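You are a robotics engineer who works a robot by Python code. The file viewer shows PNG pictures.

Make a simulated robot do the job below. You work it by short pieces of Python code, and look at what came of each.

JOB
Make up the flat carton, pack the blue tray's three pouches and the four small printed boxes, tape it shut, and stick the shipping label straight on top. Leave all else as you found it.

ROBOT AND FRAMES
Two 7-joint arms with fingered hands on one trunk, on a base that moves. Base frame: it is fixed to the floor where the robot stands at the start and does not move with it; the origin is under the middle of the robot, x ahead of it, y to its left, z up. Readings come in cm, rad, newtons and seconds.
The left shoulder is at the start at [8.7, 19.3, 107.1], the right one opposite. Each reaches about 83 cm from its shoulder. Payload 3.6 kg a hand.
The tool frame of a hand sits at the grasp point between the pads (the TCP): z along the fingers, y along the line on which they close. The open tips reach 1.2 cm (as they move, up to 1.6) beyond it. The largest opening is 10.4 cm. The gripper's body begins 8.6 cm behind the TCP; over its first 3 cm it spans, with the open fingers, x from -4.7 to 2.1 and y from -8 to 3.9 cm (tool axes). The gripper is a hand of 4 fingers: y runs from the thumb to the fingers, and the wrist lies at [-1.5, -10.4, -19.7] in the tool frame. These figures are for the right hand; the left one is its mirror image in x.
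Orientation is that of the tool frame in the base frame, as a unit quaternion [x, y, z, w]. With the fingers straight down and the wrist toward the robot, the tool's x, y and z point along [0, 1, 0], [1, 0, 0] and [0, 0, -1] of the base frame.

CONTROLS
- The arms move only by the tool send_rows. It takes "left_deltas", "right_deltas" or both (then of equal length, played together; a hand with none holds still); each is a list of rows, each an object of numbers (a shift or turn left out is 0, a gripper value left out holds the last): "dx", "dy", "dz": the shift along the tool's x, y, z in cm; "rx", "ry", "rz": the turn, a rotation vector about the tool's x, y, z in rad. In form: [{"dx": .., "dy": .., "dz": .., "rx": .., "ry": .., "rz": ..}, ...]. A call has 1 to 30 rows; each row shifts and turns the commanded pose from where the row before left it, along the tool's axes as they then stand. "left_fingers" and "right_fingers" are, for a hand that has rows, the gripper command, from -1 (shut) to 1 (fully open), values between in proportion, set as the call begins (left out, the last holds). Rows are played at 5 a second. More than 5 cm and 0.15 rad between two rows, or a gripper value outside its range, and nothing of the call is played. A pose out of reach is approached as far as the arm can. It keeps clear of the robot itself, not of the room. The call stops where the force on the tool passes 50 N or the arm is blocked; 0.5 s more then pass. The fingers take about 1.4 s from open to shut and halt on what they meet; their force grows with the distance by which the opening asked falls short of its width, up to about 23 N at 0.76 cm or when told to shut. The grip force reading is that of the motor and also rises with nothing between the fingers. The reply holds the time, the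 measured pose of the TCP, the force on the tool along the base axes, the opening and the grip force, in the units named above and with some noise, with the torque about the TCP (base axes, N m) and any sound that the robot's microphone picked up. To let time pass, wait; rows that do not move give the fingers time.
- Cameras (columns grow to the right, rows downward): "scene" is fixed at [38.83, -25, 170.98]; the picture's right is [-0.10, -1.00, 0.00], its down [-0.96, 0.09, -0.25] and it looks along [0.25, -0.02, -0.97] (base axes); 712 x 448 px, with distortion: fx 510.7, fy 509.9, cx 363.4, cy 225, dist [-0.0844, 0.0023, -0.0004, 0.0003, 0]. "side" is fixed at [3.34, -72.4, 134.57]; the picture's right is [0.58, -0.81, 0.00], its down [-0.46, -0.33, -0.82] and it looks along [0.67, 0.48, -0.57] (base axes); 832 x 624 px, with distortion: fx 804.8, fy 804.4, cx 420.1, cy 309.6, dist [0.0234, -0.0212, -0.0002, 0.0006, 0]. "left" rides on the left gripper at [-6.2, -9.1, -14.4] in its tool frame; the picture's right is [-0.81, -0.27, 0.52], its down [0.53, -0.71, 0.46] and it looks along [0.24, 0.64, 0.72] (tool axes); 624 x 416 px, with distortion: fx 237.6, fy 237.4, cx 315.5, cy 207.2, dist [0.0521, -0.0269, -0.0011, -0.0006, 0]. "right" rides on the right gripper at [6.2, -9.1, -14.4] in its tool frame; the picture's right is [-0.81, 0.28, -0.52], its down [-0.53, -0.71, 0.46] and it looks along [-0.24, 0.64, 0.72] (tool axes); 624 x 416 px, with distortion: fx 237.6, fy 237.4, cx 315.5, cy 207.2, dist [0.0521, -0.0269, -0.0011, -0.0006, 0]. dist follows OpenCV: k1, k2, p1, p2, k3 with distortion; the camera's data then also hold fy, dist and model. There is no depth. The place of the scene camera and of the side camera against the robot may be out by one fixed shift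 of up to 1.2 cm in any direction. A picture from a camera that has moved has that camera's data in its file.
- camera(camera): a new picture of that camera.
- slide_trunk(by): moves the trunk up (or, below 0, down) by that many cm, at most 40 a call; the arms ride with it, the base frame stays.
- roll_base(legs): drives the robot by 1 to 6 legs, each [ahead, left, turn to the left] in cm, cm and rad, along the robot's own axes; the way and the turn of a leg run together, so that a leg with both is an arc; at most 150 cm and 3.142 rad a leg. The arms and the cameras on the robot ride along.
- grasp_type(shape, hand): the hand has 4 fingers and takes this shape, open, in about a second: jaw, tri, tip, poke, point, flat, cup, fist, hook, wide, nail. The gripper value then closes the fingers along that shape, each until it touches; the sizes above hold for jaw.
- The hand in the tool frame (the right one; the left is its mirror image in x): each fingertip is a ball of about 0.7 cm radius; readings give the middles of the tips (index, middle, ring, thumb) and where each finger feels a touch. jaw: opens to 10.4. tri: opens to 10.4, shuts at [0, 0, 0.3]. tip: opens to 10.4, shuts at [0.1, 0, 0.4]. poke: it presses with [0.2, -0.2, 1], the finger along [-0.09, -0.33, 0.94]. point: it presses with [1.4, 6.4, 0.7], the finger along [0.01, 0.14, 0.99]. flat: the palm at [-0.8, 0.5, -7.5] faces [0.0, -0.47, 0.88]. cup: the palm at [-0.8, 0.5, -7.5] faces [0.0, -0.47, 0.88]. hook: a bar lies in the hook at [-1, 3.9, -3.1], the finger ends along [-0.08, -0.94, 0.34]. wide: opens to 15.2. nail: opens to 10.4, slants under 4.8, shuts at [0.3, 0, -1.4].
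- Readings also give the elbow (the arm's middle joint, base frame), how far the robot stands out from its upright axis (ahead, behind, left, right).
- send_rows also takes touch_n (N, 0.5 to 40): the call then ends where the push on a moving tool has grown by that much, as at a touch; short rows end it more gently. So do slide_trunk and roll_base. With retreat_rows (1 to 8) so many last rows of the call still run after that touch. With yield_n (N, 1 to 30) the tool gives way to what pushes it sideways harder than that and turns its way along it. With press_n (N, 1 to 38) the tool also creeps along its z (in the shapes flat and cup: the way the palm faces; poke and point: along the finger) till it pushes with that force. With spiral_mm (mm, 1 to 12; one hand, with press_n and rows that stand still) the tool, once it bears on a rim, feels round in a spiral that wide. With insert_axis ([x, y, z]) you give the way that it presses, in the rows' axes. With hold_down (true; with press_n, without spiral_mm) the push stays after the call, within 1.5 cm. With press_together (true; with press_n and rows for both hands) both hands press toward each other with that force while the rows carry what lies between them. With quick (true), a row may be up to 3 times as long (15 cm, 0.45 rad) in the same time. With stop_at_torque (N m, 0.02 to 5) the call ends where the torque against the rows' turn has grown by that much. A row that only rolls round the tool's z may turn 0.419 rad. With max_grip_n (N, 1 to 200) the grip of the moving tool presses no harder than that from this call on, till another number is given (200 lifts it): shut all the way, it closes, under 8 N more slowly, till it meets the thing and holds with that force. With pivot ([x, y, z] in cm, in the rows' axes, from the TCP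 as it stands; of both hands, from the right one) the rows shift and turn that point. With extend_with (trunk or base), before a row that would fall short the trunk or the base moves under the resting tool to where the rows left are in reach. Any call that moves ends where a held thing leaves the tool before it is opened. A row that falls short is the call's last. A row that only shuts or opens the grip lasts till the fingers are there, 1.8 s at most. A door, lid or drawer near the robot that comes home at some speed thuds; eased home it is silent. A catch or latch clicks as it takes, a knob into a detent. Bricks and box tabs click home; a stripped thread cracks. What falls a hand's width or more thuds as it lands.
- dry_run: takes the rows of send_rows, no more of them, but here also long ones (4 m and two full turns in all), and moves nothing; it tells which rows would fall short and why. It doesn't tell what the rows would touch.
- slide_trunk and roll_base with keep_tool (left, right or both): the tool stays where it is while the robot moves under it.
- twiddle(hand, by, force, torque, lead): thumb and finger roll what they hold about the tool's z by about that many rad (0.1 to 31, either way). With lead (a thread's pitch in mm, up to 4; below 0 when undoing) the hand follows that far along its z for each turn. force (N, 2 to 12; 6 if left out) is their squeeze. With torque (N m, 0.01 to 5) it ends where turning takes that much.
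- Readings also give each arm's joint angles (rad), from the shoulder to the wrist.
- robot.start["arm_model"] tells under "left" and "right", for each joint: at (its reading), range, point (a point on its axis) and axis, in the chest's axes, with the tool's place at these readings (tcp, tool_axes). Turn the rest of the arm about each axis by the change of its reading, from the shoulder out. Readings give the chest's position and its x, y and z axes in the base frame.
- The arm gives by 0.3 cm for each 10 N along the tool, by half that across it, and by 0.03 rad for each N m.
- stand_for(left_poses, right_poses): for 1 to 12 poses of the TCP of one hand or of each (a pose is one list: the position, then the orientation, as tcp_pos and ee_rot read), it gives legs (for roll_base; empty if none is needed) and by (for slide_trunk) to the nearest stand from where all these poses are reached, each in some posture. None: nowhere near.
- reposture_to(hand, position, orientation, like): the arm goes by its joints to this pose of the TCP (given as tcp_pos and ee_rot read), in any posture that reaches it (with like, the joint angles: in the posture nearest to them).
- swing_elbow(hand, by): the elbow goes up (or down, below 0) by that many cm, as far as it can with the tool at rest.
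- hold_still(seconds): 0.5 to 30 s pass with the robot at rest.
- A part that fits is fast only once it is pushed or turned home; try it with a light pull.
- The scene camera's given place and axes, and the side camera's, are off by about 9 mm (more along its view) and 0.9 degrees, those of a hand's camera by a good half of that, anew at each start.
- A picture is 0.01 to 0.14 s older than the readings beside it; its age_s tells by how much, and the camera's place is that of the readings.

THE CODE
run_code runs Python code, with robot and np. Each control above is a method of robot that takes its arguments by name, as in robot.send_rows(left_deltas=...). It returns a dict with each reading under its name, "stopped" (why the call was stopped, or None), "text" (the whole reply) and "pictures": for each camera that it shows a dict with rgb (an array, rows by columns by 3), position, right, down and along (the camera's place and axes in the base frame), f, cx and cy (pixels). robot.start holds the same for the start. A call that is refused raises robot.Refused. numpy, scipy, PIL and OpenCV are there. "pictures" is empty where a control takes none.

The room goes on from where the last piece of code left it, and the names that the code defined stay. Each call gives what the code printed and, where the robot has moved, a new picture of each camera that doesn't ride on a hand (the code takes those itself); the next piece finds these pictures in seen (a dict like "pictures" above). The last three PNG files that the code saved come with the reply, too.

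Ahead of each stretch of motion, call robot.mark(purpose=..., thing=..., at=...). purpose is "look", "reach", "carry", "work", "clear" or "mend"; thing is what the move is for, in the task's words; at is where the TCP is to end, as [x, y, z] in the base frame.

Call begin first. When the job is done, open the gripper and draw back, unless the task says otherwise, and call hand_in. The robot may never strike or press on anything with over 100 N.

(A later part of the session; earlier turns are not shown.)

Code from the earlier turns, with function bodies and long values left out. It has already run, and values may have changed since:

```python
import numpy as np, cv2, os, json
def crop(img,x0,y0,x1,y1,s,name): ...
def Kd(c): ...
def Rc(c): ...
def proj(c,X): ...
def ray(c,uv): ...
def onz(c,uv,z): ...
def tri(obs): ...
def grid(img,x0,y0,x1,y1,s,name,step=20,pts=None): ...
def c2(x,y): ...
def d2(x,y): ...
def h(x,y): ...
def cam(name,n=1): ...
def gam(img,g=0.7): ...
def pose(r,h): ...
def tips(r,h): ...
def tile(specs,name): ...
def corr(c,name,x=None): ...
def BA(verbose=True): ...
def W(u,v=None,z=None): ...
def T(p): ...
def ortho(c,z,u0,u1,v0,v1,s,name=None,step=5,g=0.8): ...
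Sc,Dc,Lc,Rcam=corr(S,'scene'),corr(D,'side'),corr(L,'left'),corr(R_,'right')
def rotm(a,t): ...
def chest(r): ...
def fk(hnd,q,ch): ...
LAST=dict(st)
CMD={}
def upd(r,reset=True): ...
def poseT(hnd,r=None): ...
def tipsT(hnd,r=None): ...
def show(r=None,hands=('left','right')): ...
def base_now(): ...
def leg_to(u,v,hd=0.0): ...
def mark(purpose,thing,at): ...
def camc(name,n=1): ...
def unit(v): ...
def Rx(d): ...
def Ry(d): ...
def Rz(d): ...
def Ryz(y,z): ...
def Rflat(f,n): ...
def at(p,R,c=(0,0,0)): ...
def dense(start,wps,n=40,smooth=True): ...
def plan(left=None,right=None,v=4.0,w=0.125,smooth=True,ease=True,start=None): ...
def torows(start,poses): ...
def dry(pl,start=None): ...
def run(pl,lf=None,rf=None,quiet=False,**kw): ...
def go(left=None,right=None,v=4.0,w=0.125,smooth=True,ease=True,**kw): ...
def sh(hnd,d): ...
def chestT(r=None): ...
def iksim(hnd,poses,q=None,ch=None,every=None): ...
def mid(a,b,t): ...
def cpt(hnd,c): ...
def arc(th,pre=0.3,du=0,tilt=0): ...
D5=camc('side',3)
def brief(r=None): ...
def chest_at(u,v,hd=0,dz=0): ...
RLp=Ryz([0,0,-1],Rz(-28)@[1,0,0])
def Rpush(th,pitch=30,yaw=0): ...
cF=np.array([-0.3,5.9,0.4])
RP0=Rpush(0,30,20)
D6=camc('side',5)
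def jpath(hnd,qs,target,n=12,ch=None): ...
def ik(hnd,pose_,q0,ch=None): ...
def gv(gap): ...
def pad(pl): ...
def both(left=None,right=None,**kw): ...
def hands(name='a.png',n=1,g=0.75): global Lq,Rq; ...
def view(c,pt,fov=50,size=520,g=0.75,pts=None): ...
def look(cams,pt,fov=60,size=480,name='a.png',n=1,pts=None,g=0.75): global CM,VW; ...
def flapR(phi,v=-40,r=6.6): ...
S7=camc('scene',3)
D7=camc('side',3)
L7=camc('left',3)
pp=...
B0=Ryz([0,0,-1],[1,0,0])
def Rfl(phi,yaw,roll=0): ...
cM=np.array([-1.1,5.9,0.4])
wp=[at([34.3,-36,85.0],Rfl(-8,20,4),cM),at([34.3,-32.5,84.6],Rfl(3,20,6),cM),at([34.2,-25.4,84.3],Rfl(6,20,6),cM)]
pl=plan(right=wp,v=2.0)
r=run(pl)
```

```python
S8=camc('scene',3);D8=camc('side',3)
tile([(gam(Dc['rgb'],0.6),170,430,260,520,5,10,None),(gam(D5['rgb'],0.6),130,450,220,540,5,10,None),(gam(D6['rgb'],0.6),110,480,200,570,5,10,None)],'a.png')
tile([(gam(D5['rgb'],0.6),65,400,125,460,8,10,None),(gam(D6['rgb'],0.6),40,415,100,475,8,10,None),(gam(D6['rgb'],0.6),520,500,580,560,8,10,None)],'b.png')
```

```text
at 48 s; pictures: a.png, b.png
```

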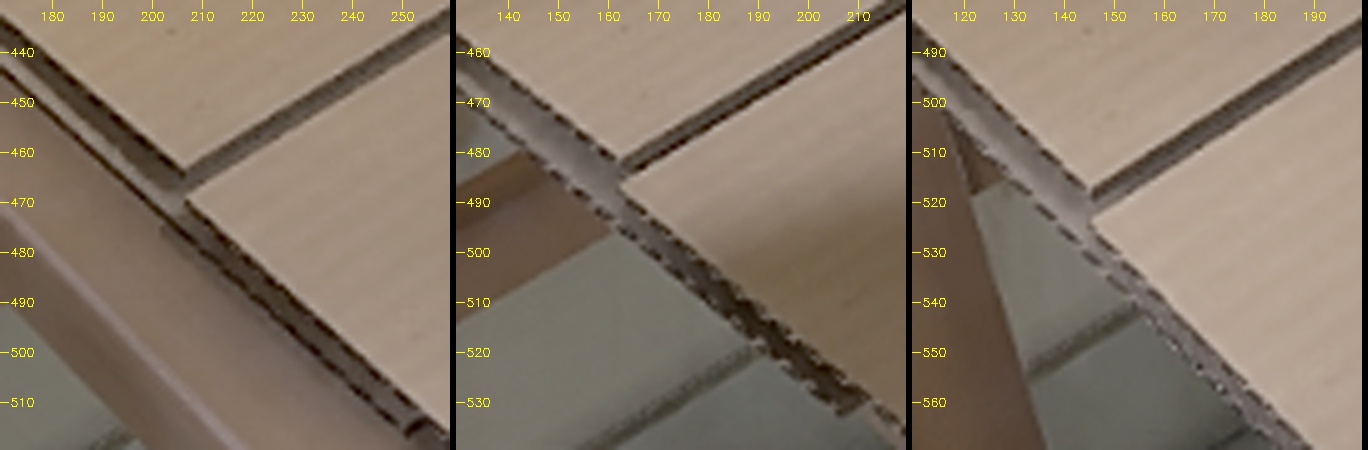

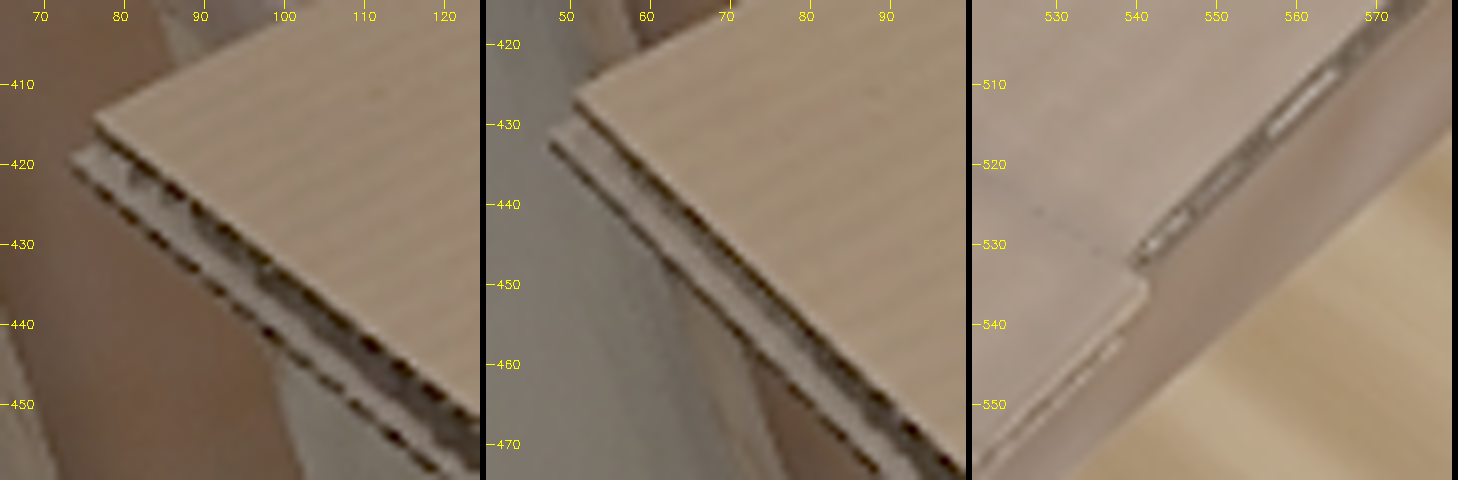

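```python
pp={'far slot outer':[(S8,(352,253)),(D8,(353,306))],'near slot inner':[(S8,(377,377)),(D8,(233,439))],'far right':[(S8,(490,222)),(D8,(568,363))],'far left':[(S8,(251,273)),(D8,(232,278))]}
XX={k:T(tri(o)[0]) for k,o in pp.items()}; print(XX)
d=XX['far right']-XX['far left']; yaw=np.degrees(np.arctan2(d[0],-d[1])); print('yaw',yaw)
mark('mend','flat carton',[32.3,-19,80.45])
pL=poseT('left')[0]
r=run(both(left=[(np.array([pL[0],pL[1],80.4]),RLp)],right=[at([29.5,-29,83.5],Rfl(5,20,3),cM)],v=1.2),lf=-1)
RL2=Rz(-yaw)@RLp
r=run(both(left=[(np.array([32.3,-19.0,80.35]),RL2)],right=[at([26,-32,81],Rfl(2,20,0),cM),at([27,-33,78.3],Rfl(0,20,0),cM)],v=2,w=0.06))
S_=camc('scene',2);ortho(S_,80.8,26,70,-55,10,14,'b.png');
print(tipsT('left'),tipsT('right'))
look(['left','right'],[32,-27,80],[70,70],n=2)
```

```text
{'far slot outer': array([ 61.23, -14.23,  84.59]), 'near slot inner': array([ 41.13, -19.78,  82.12]), 'far right': array([ 68.1, -37.6,  85.5]), 'far left': array([57.02,  3.07, 82.52])}
yaw 15.228695039296397
t 49.7 stopped: None
L p [ 33.66 -18.98  80.25] y [ 0.    0.01 -1.  ] z [ 0.89 -0.46 -0.  ] F [1.7 0.3 1.7] M [ 0.17 -0.11  0.06] gap 0.19 23.0 elb [ 19.  11. 109.] q [ 1.24  0.27 -2.19  1.62 -0.31 -1.04 -1.18]
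R p [ 29.8  -29.95  89.63] y [-0.08 -0.05 -1.  ] z [ 0.94  0.34 -0.09] F [-0.8 -0.4 -0.1] M [ 0.   -0.01 -0.03] gap 10.28 0.0 elb [-17. -37.  98.] q [-0.19  0.1  -0.01  2.25  0.31 -0.98  2.81]
  > left_touch: [[-0.25, 0.25, 0.42], [1.17, 0.34, 0.35], [2.78, 0.19, 0.17], [-0.02, -1.03, 0.33]]
  > left joints allow a turn about the tool's z of: [1.92, -0.698]
  > right joints allow a turn about the tool's z of: [1.047, -0.349]
t 51.3 stopped: None
L p [ 32.28 -19.01  80.26] y [ 0.  0. -1.] z [ 0.74 -0.68 -0.  ] F [0.8 0.3 0.7] M [ 0.09 -0.09  0.08] gap 0.19 22.9 elb [ 19.  14. 110.] q [ 1.27  0.38 -2.21  1.65 -0.48 -0.78 -1.22]
R p [ 26.87 -34.16  84.19] y [ 0.  0. -1.] z [0.94 0.34 0.  ] F [-0.2  0.1  0.3] M [-0.02 -0.01 -0.01] gap 10.28 0.1 elb [-21. -41. 101.] q [-0.33  0.23  0.05  2.04  0.64 -0.58  2.61]
  > left_touch: [[-0.38, 0.29, 0.4], [1.18, 0.23, 0.4], [2.8, 0.22, 0.13], [-0.01, -0.95, 0.28]]
  > left joints allow a turn about the tool's z of: [2.094, -2.094]
  > right joints allow a turn about the tool's z of: [2.443, -0.524]
[[ 32.82 -18.97  79.56]
 [ 31.76 -20.16  79.51]
 [ 30.47 -21.14  79.58]
 [ 32.45 -19.27  81.64]] [[ 27.5  -34.67  78.79]
 [ 26.9  -32.97  78.3 ]
 [ 25.95 -31.5   78.22]
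 [ 27.03 -34.02  90.06]]
at 51 s; pictures: scene, side, b.png, a.png
```

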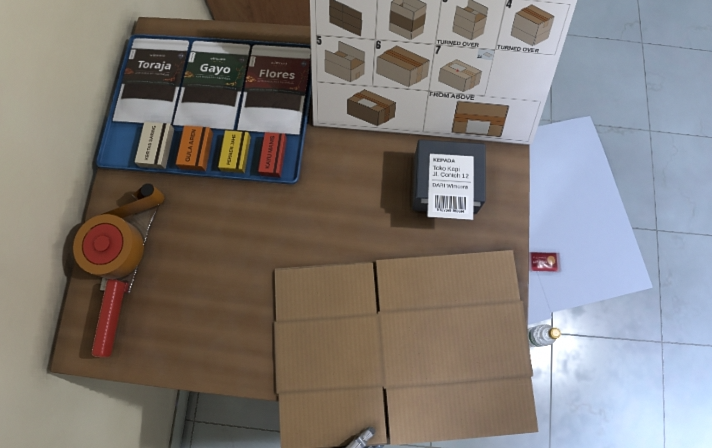

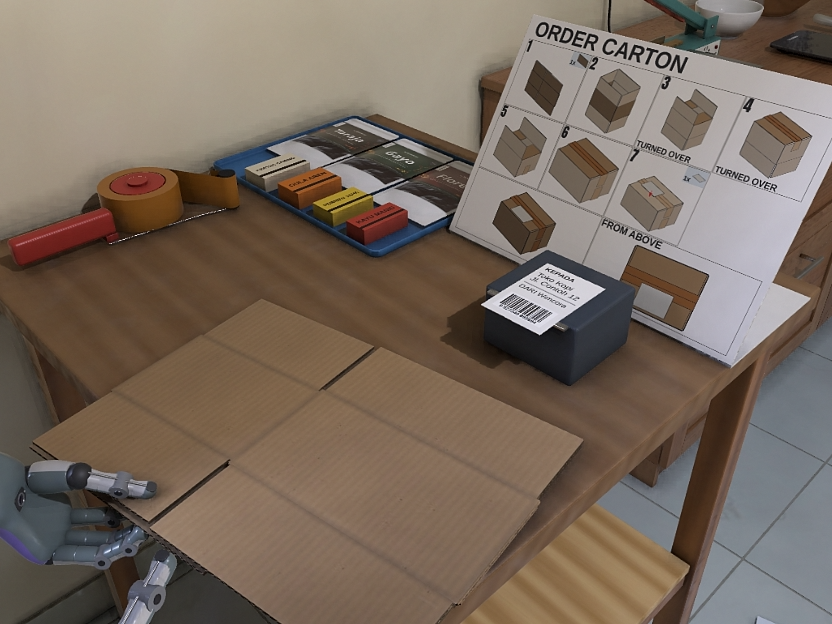

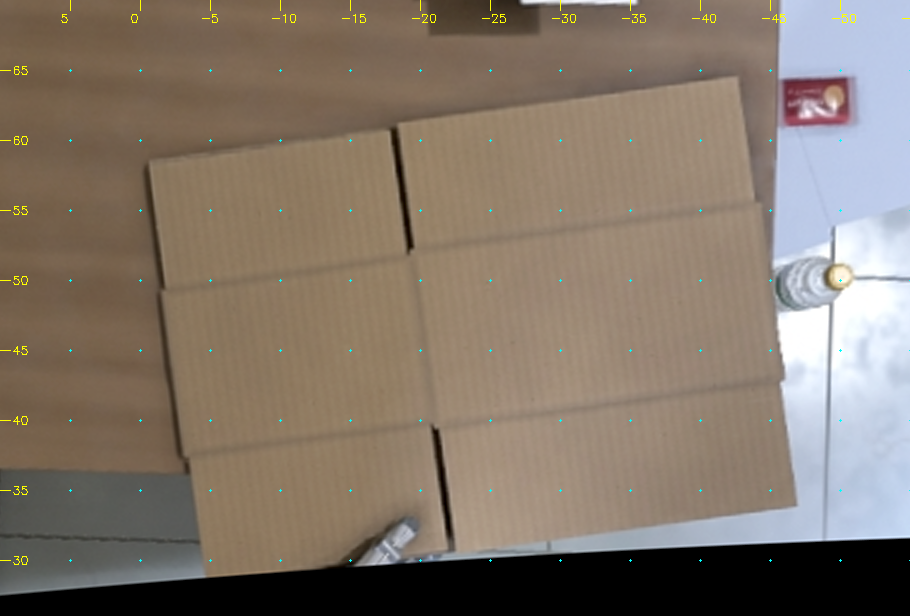

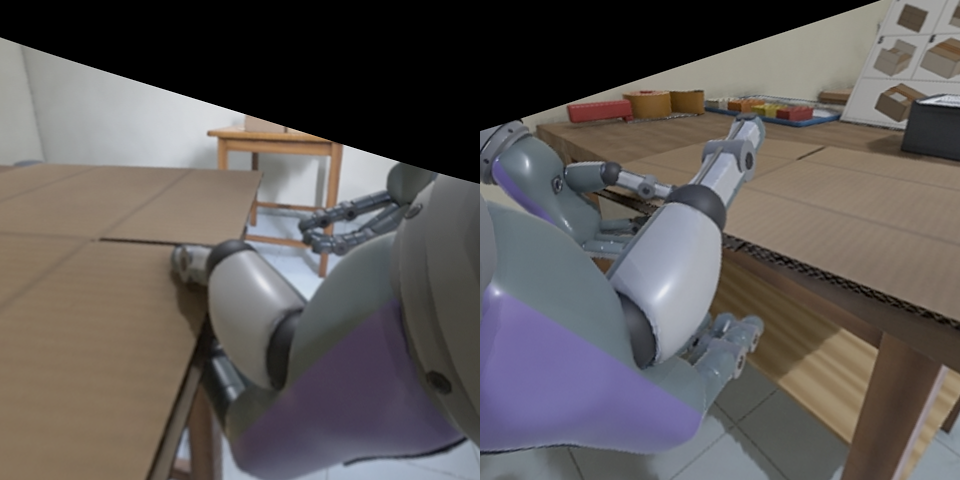

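```python
O=np.array([39.6,-21.0,0]); ev=Rz(8)@[0,-1,0]; eu=Rz(8)@[1,0,0]
def cp(s,r,z): return O+s*ev-r*eu+[0,0,z]
mark('work','flat carton',at(cp(10.4,6.3,81.6),Rfl(6,8,3),cM)[0])
r=go(right=[at(cp(10.4,7.3,78.7),Rfl(0,8,0),cM),at(cp(10.4,7.2,80.4),Rfl(3,8,0),cM),at(cp(10.4,6.3,81.7),Rfl(6,8,3),cM)],v=2.0); show(r,('left',))
print(tipsT('left'),tipsT('right'))
look(['left','right','scene'],[33,-28,81],[40,50,30],n=2)
```

```text
off right [-0.31 -0.14 -0.2 ] 0.005
t 53.2 stopped: None
R p [ 34.87 -33.16  87.44] y [-0.11 -0.05 -0.99] z [ 0.98  0.13 -0.12] F [-2.8 -1.5 -5.2] M [-0.06  0.13 -0.03] gap 10.42 0.0 elb [-12. -33.  97.] q [-0.03 -0.04  0.04  2.08  0.11 -0.98  2.91]
  > left_touch: [[-0.42, 0.21, 0.44], [1.21, 0.21, 0.35], [2.67, 0.29, 0.12], [0.01, -1.07, 0.45]]
  > right_touch: [[0.76, 5.31, -0.74], [-1.12, 5.42, 0.35], [-2.78, 5.5, -0.33], -]
  > right joints allow a turn about the tool's z of: [0.873, -0.175]
t 53.2 stopped: None
L p [ 32.49 -19.21  80.46] y [ 0.  0. -1.] z [ 0.73 -0.68  0.  ] F [2.9 0.7 6. ] M [ 0.01 -0.17  0.17] gap 0.18 23.3 elb [ 19.  14. 111.] q [ 1.28  0.38 -2.21  1.65 -0.48 -0.77 -1.23]
  > left_touch: [[-0.42, 0.21, 0.44], [1.21, 0.21, 0.35], [2.67, 0.29, 0.12], [0.01, -1.07, 0.45]]
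  > right_touch: [[0.76, 5.31, -0.74], [-1.12, 5.42, 0.35], [-2.78, 5.5, -0.33], -]
  > right joints allow a turn about the tool's z of: [0.873, -0.175]
[[ 32.96 -19.18  79.92]
 [ 31.97 -20.36  79.71]
 [ 30.67 -21.33  79.77]
 [ 32.68 -19.41  82.05]] [[ 34.35 -34.07  81.24]
 [ 34.44 -32.4   81.46]
 [ 33.85 -30.7   81.3 ]
 [ 35.71 -32.73  93.24]]
at 53 s; pictures: scene, side, a.png
```

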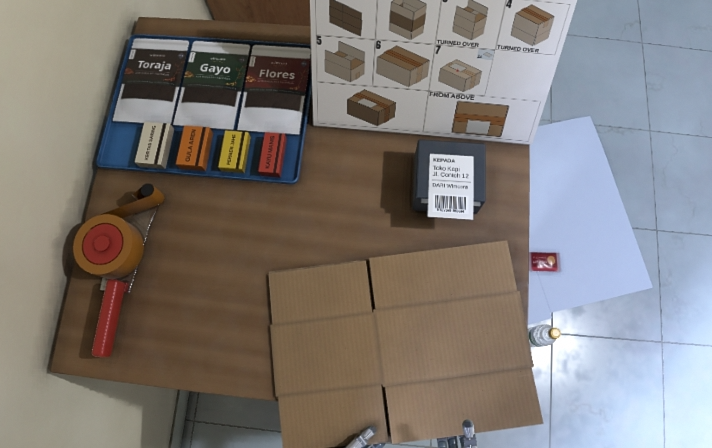

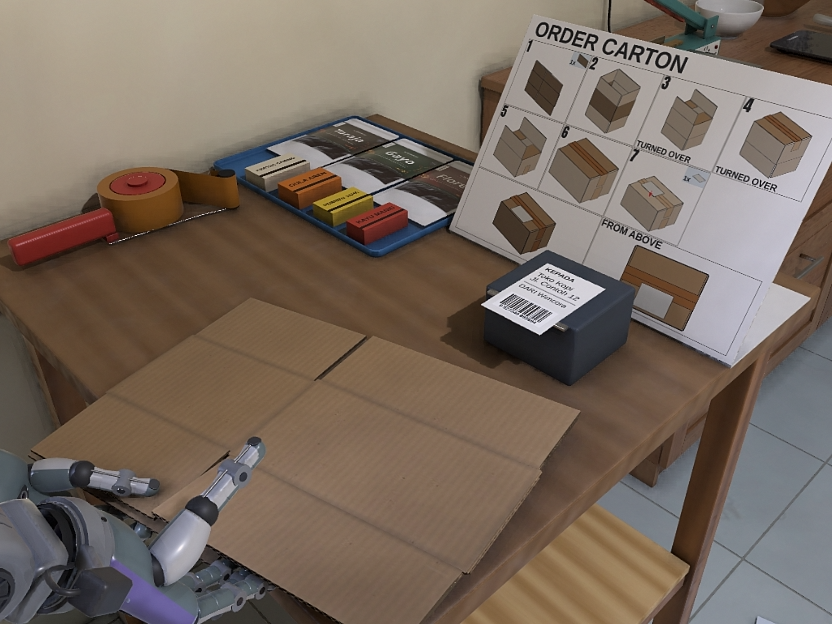

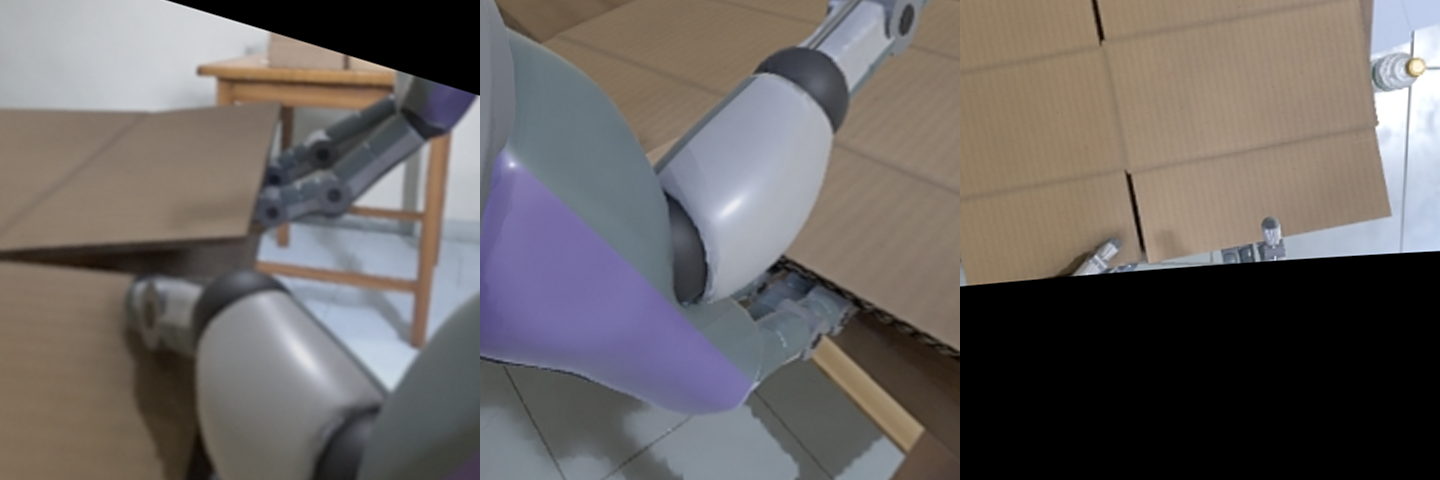

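```python
look(['left','side'],[32.5,-27,81],[26,14],size=700,n=4,g=0.55,pts=np.vstack([tipsT('right')[:3]]))
def onv(c,uv,v):
    p=T(c['position']); d=T(ray(c,uv)); return p+d*(v-p[1])/d[1]
def onu(c,uv,u):
    p=T(c['position']); d=T(ray(c,uv)); return p+d*(u-p[0])/d[0]
def onzT(c,uv,z): return T(onz(c,uv,z))
```

```text
at 53 s; pictures: a.png
```

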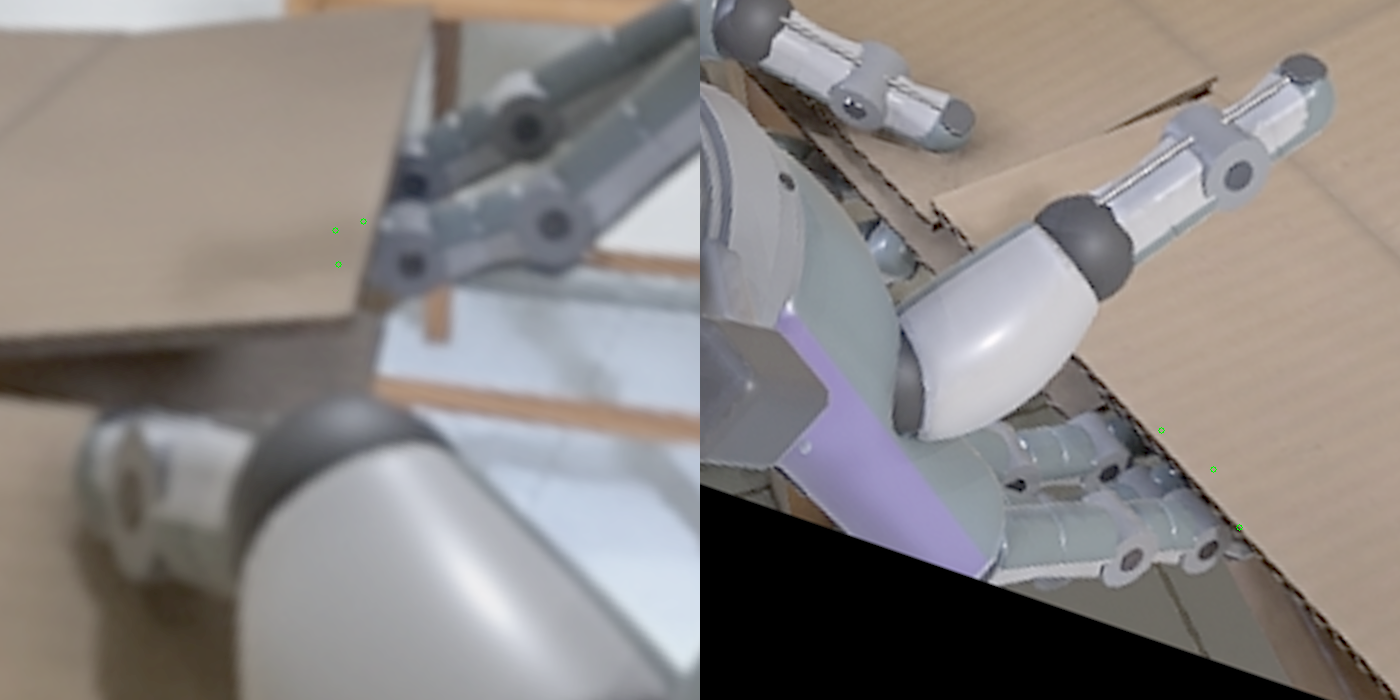

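```python
O=np.array([39.75,-20.8,0]); ev=Rz(10)@[0,-1,0]; eu=Rz(10)@[1,0,0]
r=run(both(left=[sh('left',[0,0,-0.2])],right=[at(cp(10.3,7.0,83.1),Rfl(7,12,4),cM)],v=0.6))
print(tipsT('left'),tipsT('right'))
look(['left','scene'],[32.5,-27,81],[26,24],size=600,n=3,g=0.55,pts=np.vstack([tipsT('right')[:3]]))
pl=plan(right=[at(cp(4.3,6.3,82.8),Rfl(7,14,4),cM)],v=1.0); dry(pl);
```

```text
off left [ 0.42 -0.18  0.33] 0.015
  off right [-0.34 -0.02 -0.15] 0.005
t 54.5 stopped: None
L p [ 32.72 -19.18  80.48] y [ 0.01 -0.   -1.  ] z [ 0.73 -0.68  0.01] F [ 3.3  0.2 10.2] M [-0.07 -0.2   0.13] gap 0.14 23.1 elb [ 18.  15. 110.] q [ 1.27  0.38 -2.21  1.64 -0.5  -0.77 -1.22]
R p [ 34.87 -32.92  88.89] y [-0.12 -0.07 -0.99] z [ 0.97  0.2  -0.13] F [-2.9 -0.3 -7.2] M [ 0.02  0.07 -0.06] gap 10.28 0.1 elb [-12. -34.  97.] q [-0.01  0.02  0.04  2.12  0.18 -1.06  2.88]
  > left_touch: [[-0.3, 0.05, 0.29], [1.18, 0.17, 0.28], [2.51, 0.27, -0.01], [0.03, -1.08, 0.35]]
  > right_touch: [[0.62, 4.77, -0.53], -, -, -]
  > left joints allow a turn about the tool's z of: [2.094, -0.524]
  > right joints allow a turn about the tool's z of: [0.698, -0.524]
[[ 33.31 -19.26  79.93]
 [ 32.21 -20.34  79.74]
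 [ 30.8  -21.34  79.6 ]
 [ 32.94 -19.46  82.14]] [[ 34.59 -33.85  83.26]
 [ 34.33 -32.19  82.95]
 [ 33.68 -30.52  82.8 ]
 [ 35.76 -32.42  94.67]]
every row is in reach
at 55 s; pictures: scene, side, a.png
```

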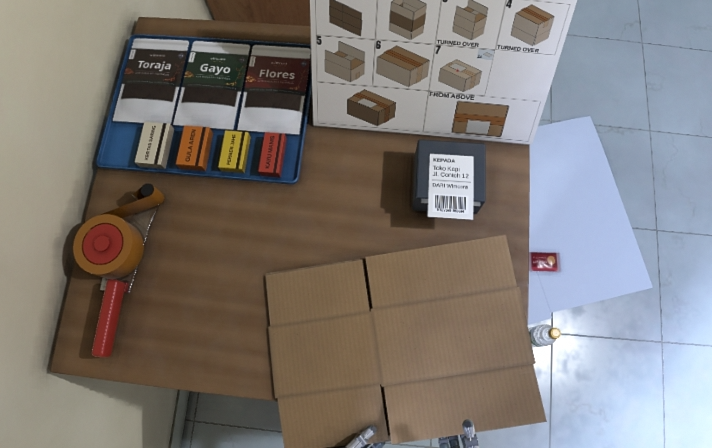

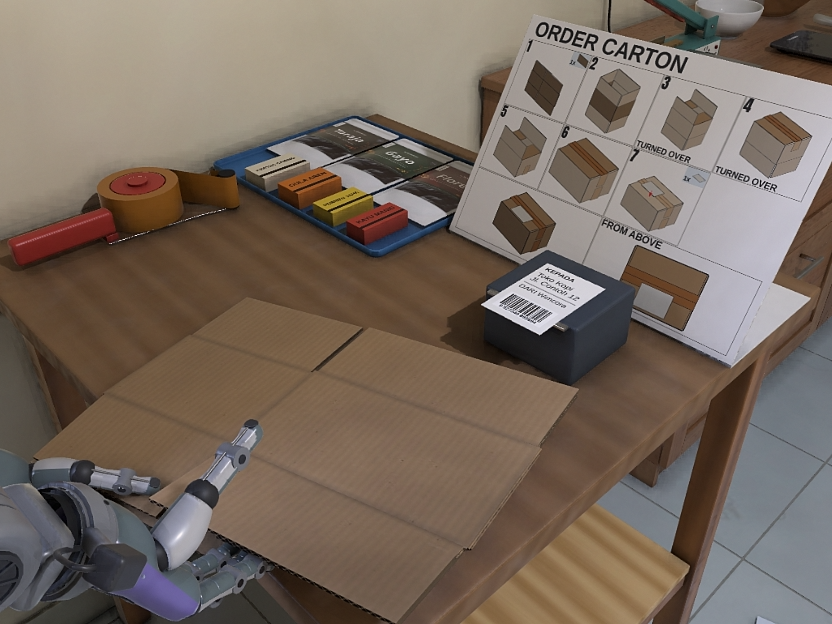

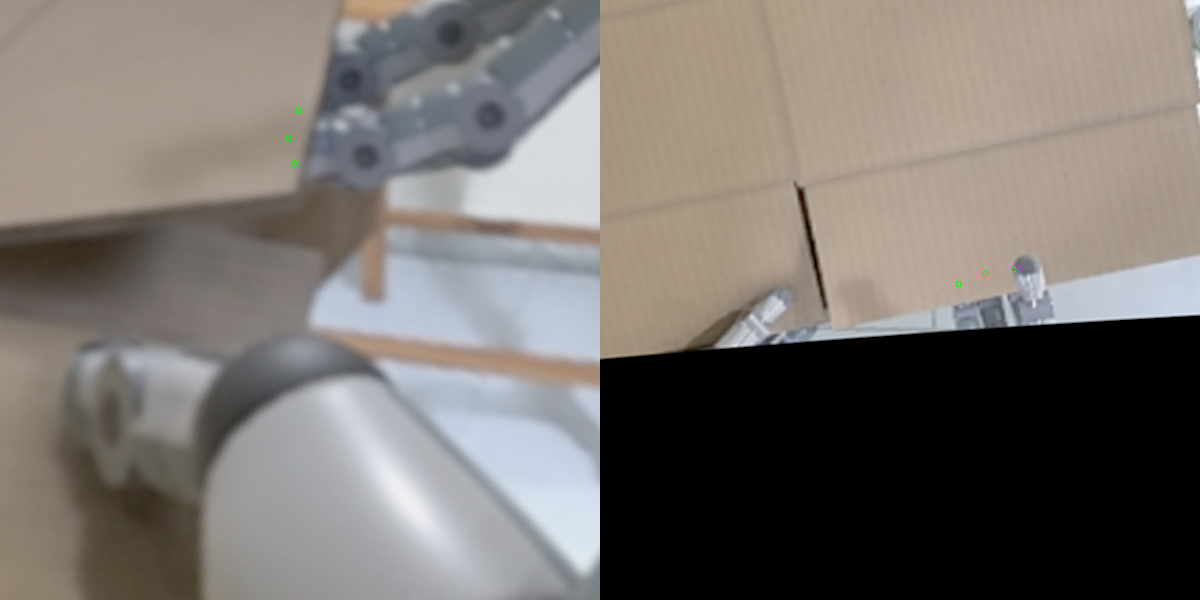

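```python
O=np.array([39.9,-20.7,0]); ev=Rz(11.5)@[0,-1,0]; eu=Rz(11.5)@[1,0,0]
mark('reach','flat carton',at(cp(4.3,6.0,82.9),Rfl(-3,14,4),cM)[0])
r=go(right=[at(cp(9.3,7.1,83.2),Rfl(-3,13,4),cM),at(cp(4.3,6.0,82.9),Rfl(-3,14,4),cM)],v=1.2,w=0.08); show(r,('left',))
print(tipsT('left'),tipsT('right'))
look(['left','scene'],[33.5,-25,82],[36,24],size=600,n=3,g=0.55,pts=np.vstack([tipsT('right')[:3]]))
```

```text
t 56.6 stopped: None
R p [ 34.3  -26.81  88.92] y [ 0.05 -0.07 -1.  ] z [0.97 0.24 0.04] F [-2.  -3.4 -3.8] M [-0.07  0.02  0.01] gap 10.29 0.0 elb [-15. -32.  97.] q [-0.11 -0.03 -0.11  2.07  0.05 -0.74  2.9 ]
  > left_touch: [[-0.28, 0.08, 0.25], [1.17, 0.14, 0.27], [2.62, 0.26, 0.12], [-0.03, -1.12, 0.46]]
  > right_touch: [[0.65, 4.06, -1.09], -, -, -]
  > right joints allow a turn about the tool's z of: [2.618, 0.0]
t 56.6 stopped: None
L p [ 32.67 -18.94  80.2 ] y [ 0.01  0.   -1.  ] z [ 0.73 -0.68  0.  ] F [2.5 2.6 6. ] M [-0.05 -0.13  0.1 ] gap 0.14 23.4 elb [ 18.  15. 110.] q [ 1.27  0.38 -2.21  1.64 -0.5  -0.76 -1.22]
  > left_touch: [[-0.28, 0.08, 0.25], [1.17, 0.14, 0.27], [2.62, 0.26, 0.12], [-0.03, -1.12, 0.46]]
  > right_touch: [[0.65, 4.06, -1.09], -, -, -]
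  > right joints allow a turn about the tool's z of: [2.618, 0.0]
[[ 33.26 -19.02  79.64]
 [ 32.15 -20.1   79.46]
 [ 30.84 -21.1   79.51]
 [ 32.9  -19.23  81.86]] [[ 35.2  -27.43  83.86]
 [ 34.76 -26.09  82.97]
 [ 33.89 -24.52  82.69]
 [ 34.16 -26.27  94.77]]
at 57 s; pictures: scene, side, a.png
```

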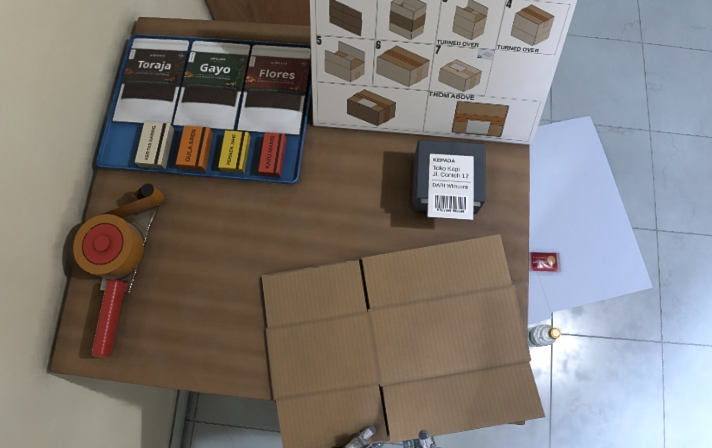

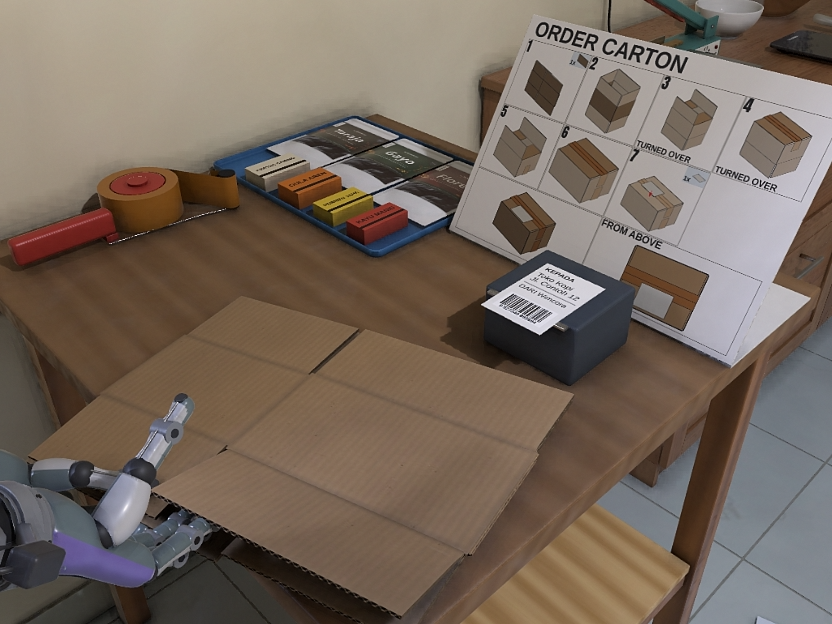

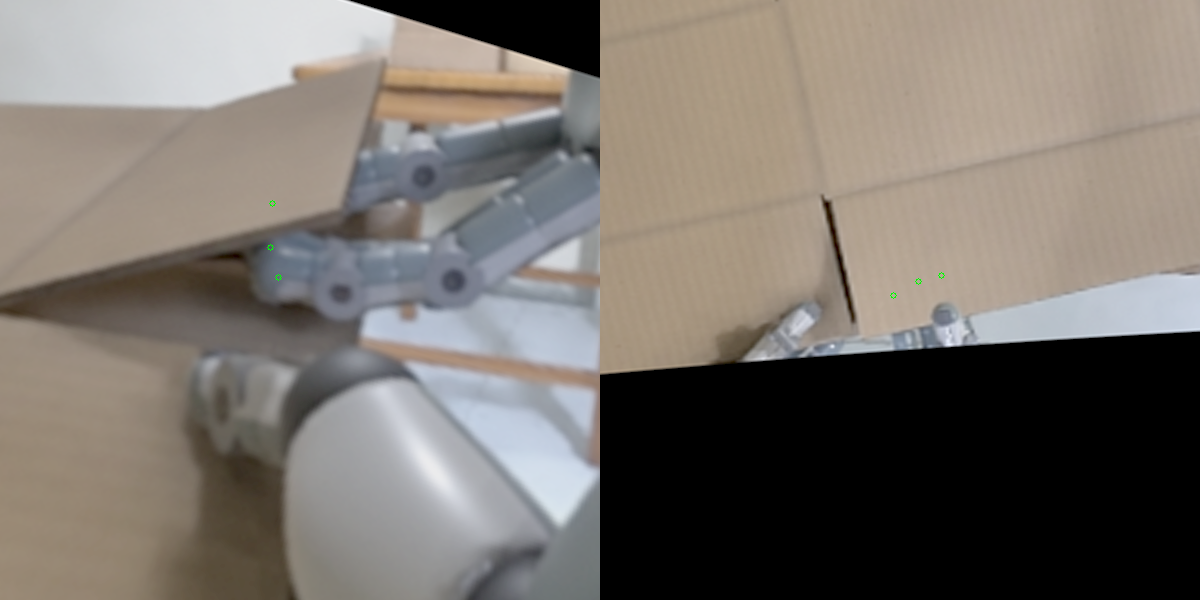

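```python
S9=camc('scene',3);D9=camc('side',3)
tile([(gam(S9['rgb'],0.7),360,360,420,448,6,10,None),(gam(S9['rgb'],0.7),505,335,565,425,6,10,None),(gam(D9['rgb'],0.7),140,430,240,520,6,10,None)],'a.png')
pp={'far slot outer':[(S9,(361,260)),(D9,(361,329))],'near slot inner':[(S9,(380,385)),(D9,(226,448))],'far right':[(S9,(500,235)),(D9,(573,394))],'far left':[(S9,(263,276)),(D9,(240,296))],
'toplong nl':[(S9,(389,443)),(D9,(150,491))],'toplong nr':[(S9,(543,417)),(D9,(401,613))],'rf near':[(S9,(531,360)),(D9,(470,555))],'lf near':[(S9,(274,400)),(D9,(101,395))]}
for k,o in pp.items():
    X_,e=tri(o); print(k,T(X_),e)
```

```text
far slot outer [ 60.63 -15.86  82.56] [0.01 0.01]
near slot inner [ 39.92 -20.36  82.21] [0.01 0.01]
far right [ 66.3  -39.7   83.91] [0.03 0.03]
far left [56.81  1.33 80.85] [0.19 0.19]
toplong nl [ 31.39 -22.3   84.62] [0.15 0.15]
toplong nr [ 36.8  -46.07  86.41] [0.18 0.18]
rf near [ 45.42 -44.95  83.72] [0.06 0.06]
lf near [36.27 -2.87 80.36] [0.12 0.12]
at 57 s; pictures: a.png
```

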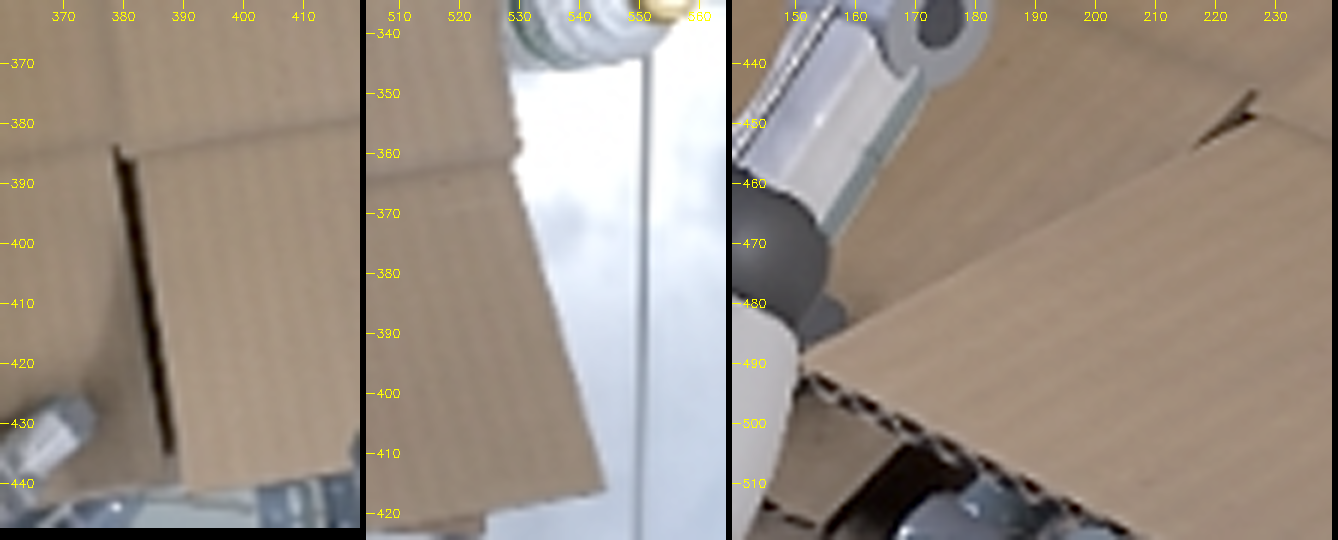

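```python
O=np.array([39.92,-20.36,81.95]); RC=Rz(12.7)@Rx(-3.8)
def fp(s,r,phi,off=0): 
    a=np.radians(phi); return O+RC@np.array([-r*np.cos(a)-off*np.sin(a),-s,r*np.sin(a)-off*np.cos(a)])
def fR(phi,psi=6): return RC@Ry(phi)@Rz(psi)@B0
ps=[]
for i in range(1,8):
    t=i/7; tt=min(1,t*1.1)
    R=mid(CMD['right'][1],fR(30),t); tip=fp(4.3,6.0-1.0*min(1,2*t),17+13*t,0.95)
    ps.append(at(tip,R,[-1.1,5.9-4.95*tt,0.4]))
pl={'right':ps}; print([np.round(list(x.values()),2).tolist() for x in torows(CMD['right'],ps)][:2])
pl2=plan(right=[(fp(5.4,5.4,p),fR(p)) for p in (40,50,56)],start={'right':ps[-1]},w=0.09)
dry({'right':ps+pl2['right']})
mark('reach','flat carton',ps[-1][0])
r=run(pl,rf=-1); show(r,('left',))
print(tipsT('left'),tipsT('right'))
look(['left','scene'],[34.5,-25,83],[40,24],size=600,n=2,g=0.55)
```

```text
[[-0.2, 0.49, 0.91, -0.08, -0.01, 0.01], [0.04, 0.67, 0.66, -0.08, -0.01, 0.01]]
every row is in reach
  off right [0.12 0.1  0.65] 0.018
t 58.5 stopped: None
R p [ 36.73 -26.38  85.6 ] y [-0.46 -0.16 -0.87] z [ 0.83  0.26 -0.49] F [1.  1.4 6.9] M [ 0.04 -0.03 -0.07] gap 7.35 0.1 elb [ -3. -32.  96.] q [ 0.27 -0.03 -0.13  1.93  0.02 -1.53  2.96]
  > left_touch: [[-0.7, 0.25, 0.38], [1.18, 0.25, 0.43], [2.4, 0.47, 0.01], [-0.07, -1.01, 0.41]]
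  > right_touch: [[0.58, 5.28, 1.09], [-1.03, 6.36, -0.57], -, -]
  > right joints allow a turn about the tool's z of: [0.175, -6.283]
t 58.5 stopped: None
L p [ 32.48 -19.02  80.09] y [-0. -0. -1.] z [ 0.73 -0.68  0.  ] F [ 1.6 -0.7  3.9] M [ 0.07 -0.07 -0.01] gap 0.17 22.4 elb [ 18.  14. 110.] q [ 1.27  0.38 -2.21  1.64 -0.49 -0.76 -1.22]
  > left_touch: [[-0.7, 0.25, 0.38], [1.18, 0.25, 0.43], [2.4, 0.47, 0.01], [-0.07, -1.01, 0.41]]
  > right_touch: [[0.58, 5.28, 1.09], [-1.03, 6.36, -0.57], -, -]
  > right joints allow a turn about the tool's z of: [0.175, -6.283]
[[ 33.19 -18.77  79.47]
 [ 31.99 -20.1   79.44]
 [ 30.58 -21.08  79.47]
 [ 32.69 -19.18  81.57]] [[ 35.3  -27.53  81.22]
 [ 34.55 -25.99  81.19]
 [ 33.78 -24.4   81.59]
 [ 38.47 -25.72  88.33]]
at 59 s; pictures: scene, side, a.png
```

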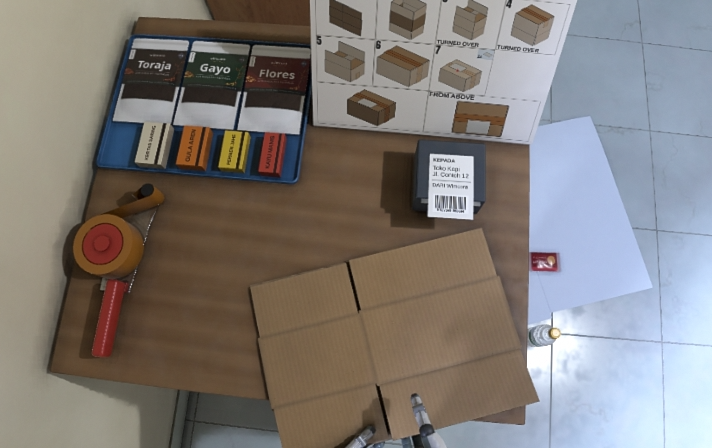

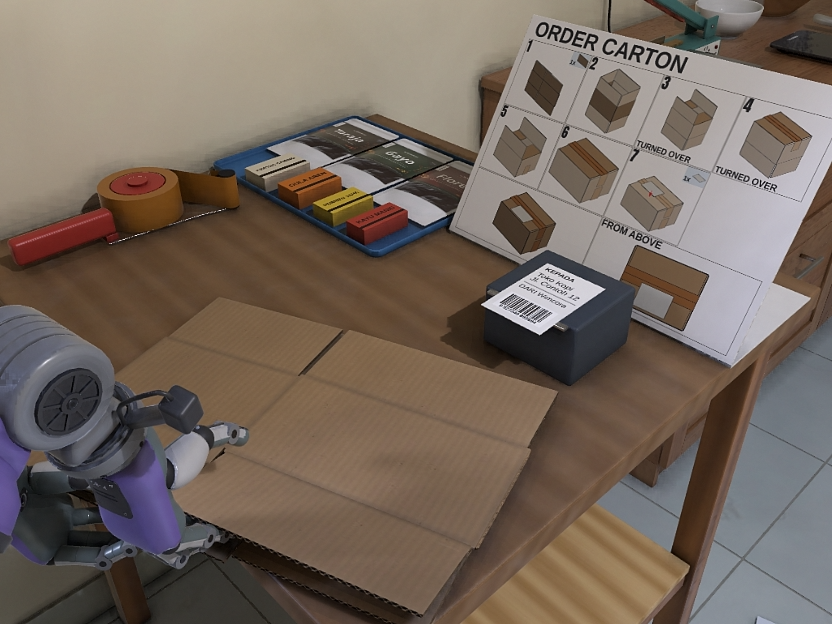

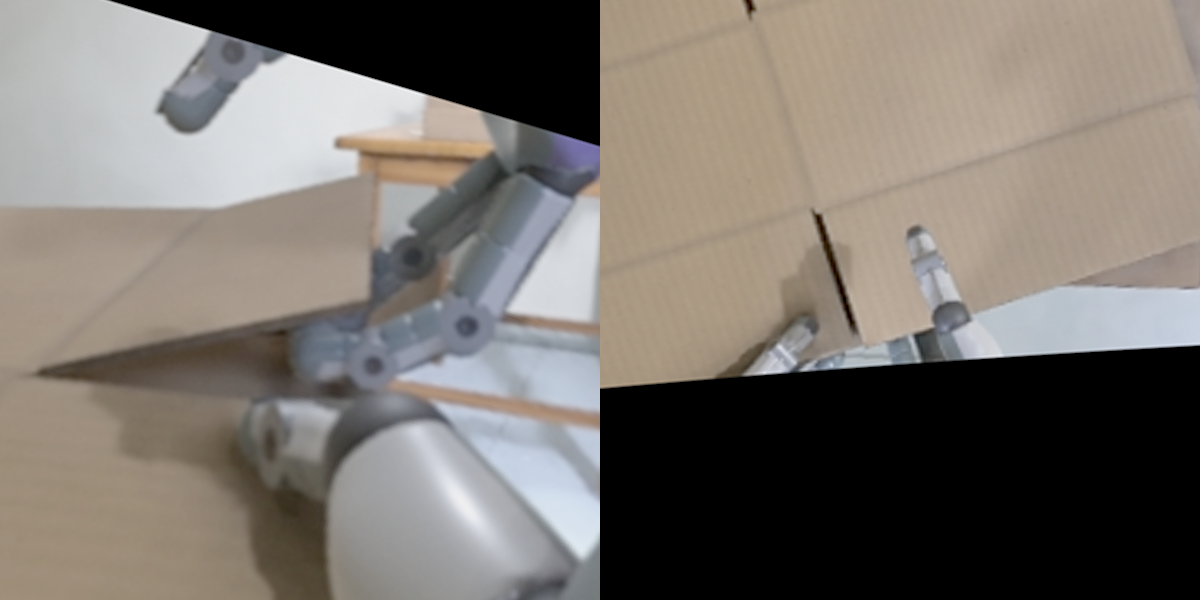

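```python
print(LAST['right_fingertips'])
p1=sh('right',[0.3,0,0.9])
r=run({'right':[p1,p1,p1,p1]},rf=-1); show(r,('left',))
print(LAST['right_fingertips'],tipsT('right'))
look(['left','scene'],[34.5,-25,83],[40,24],size=600,n=2,g=0.55)
```

```text
[[0.58, 4.67, 0.65], [-1.12, 4.78, 0.44], [-2.86, 4.53, 0.01], [-0.05, -3.29, 0.29]]
t 61.6 stopped: None
R p [ 36.64 -26.49  85.65] y [-0.48 -0.17 -0.86] z [ 0.82  0.26 -0.51] F [-3.7 -1.  -6. ] M [-0.14  0.07  0.14] gap 1.92 22.5 elb [ -3. -32.  96.] q [ 0.28 -0.02 -0.15  1.94  0.03 -1.56  2.97]
  > left_mean force: [3.4, -0.5, 6.53]
  > left_touch: [[-0.64, 0.18, 0.4], [1.28, 0.31, 0.35], [2.4, 0.41, 0.14], [-0.06, -0.88, 0.35]]
  > right_mean force: [-3.42, 0.28, -5.94]
  > right_touch: [[0.49, 2.01, 0.16], [-1.06, 2.08, 0.32], [-2.82, 2.29, -0.14], [0.31, 1.79, -0.43]]
  > right joints allow a turn about the tool's z of: [0.0, -6.283]
t 61.6 stopped: None
L p [ 32.55 -19.11  80.27] y [ 0.  0. -1.] z [ 0.73 -0.68  0.  ] F [3.3 0.2 5.9] M [-0.03 -0.09  0.08] gap 0.18 23.1 elb [ 18.  14. 110.] q [ 1.27  0.38 -2.21  1.64 -0.5  -0.76 -1.22]
  > left_mean force: [3.4, -0.5, 6.53]
  > left_touch: [[-0.64, 0.18, 0.4], [1.28, 0.31, 0.35], [2.4, 0.41, 0.14], [-0.06, -0.88, 0.35]]
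  > right_mean force: [-3.42, 0.28, -5.94]
  > right_touch: [[0.49, 2.01, 0.16], [-1.06, 2.08, 0.32], [-2.82, 2.29, -0.14], [0.31, 1.79, -0.43]]
  > right joints allow a turn about the tool's z of: [0.0, -6.283]
[[0.62, 2.47, 0.26], [-1.07, 2.55, 0.35], [-2.76, 2.68, -0.05], [0.3, 1.29, -0.54]] [[ 35.87 -27.44  83.4 ]
 [ 35.39 -25.82  83.25]
 [ 34.47 -24.34  83.31]
 [ 35.68 -27.13  84.82]]
at 62 s; pictures: scene, side, a.png
```

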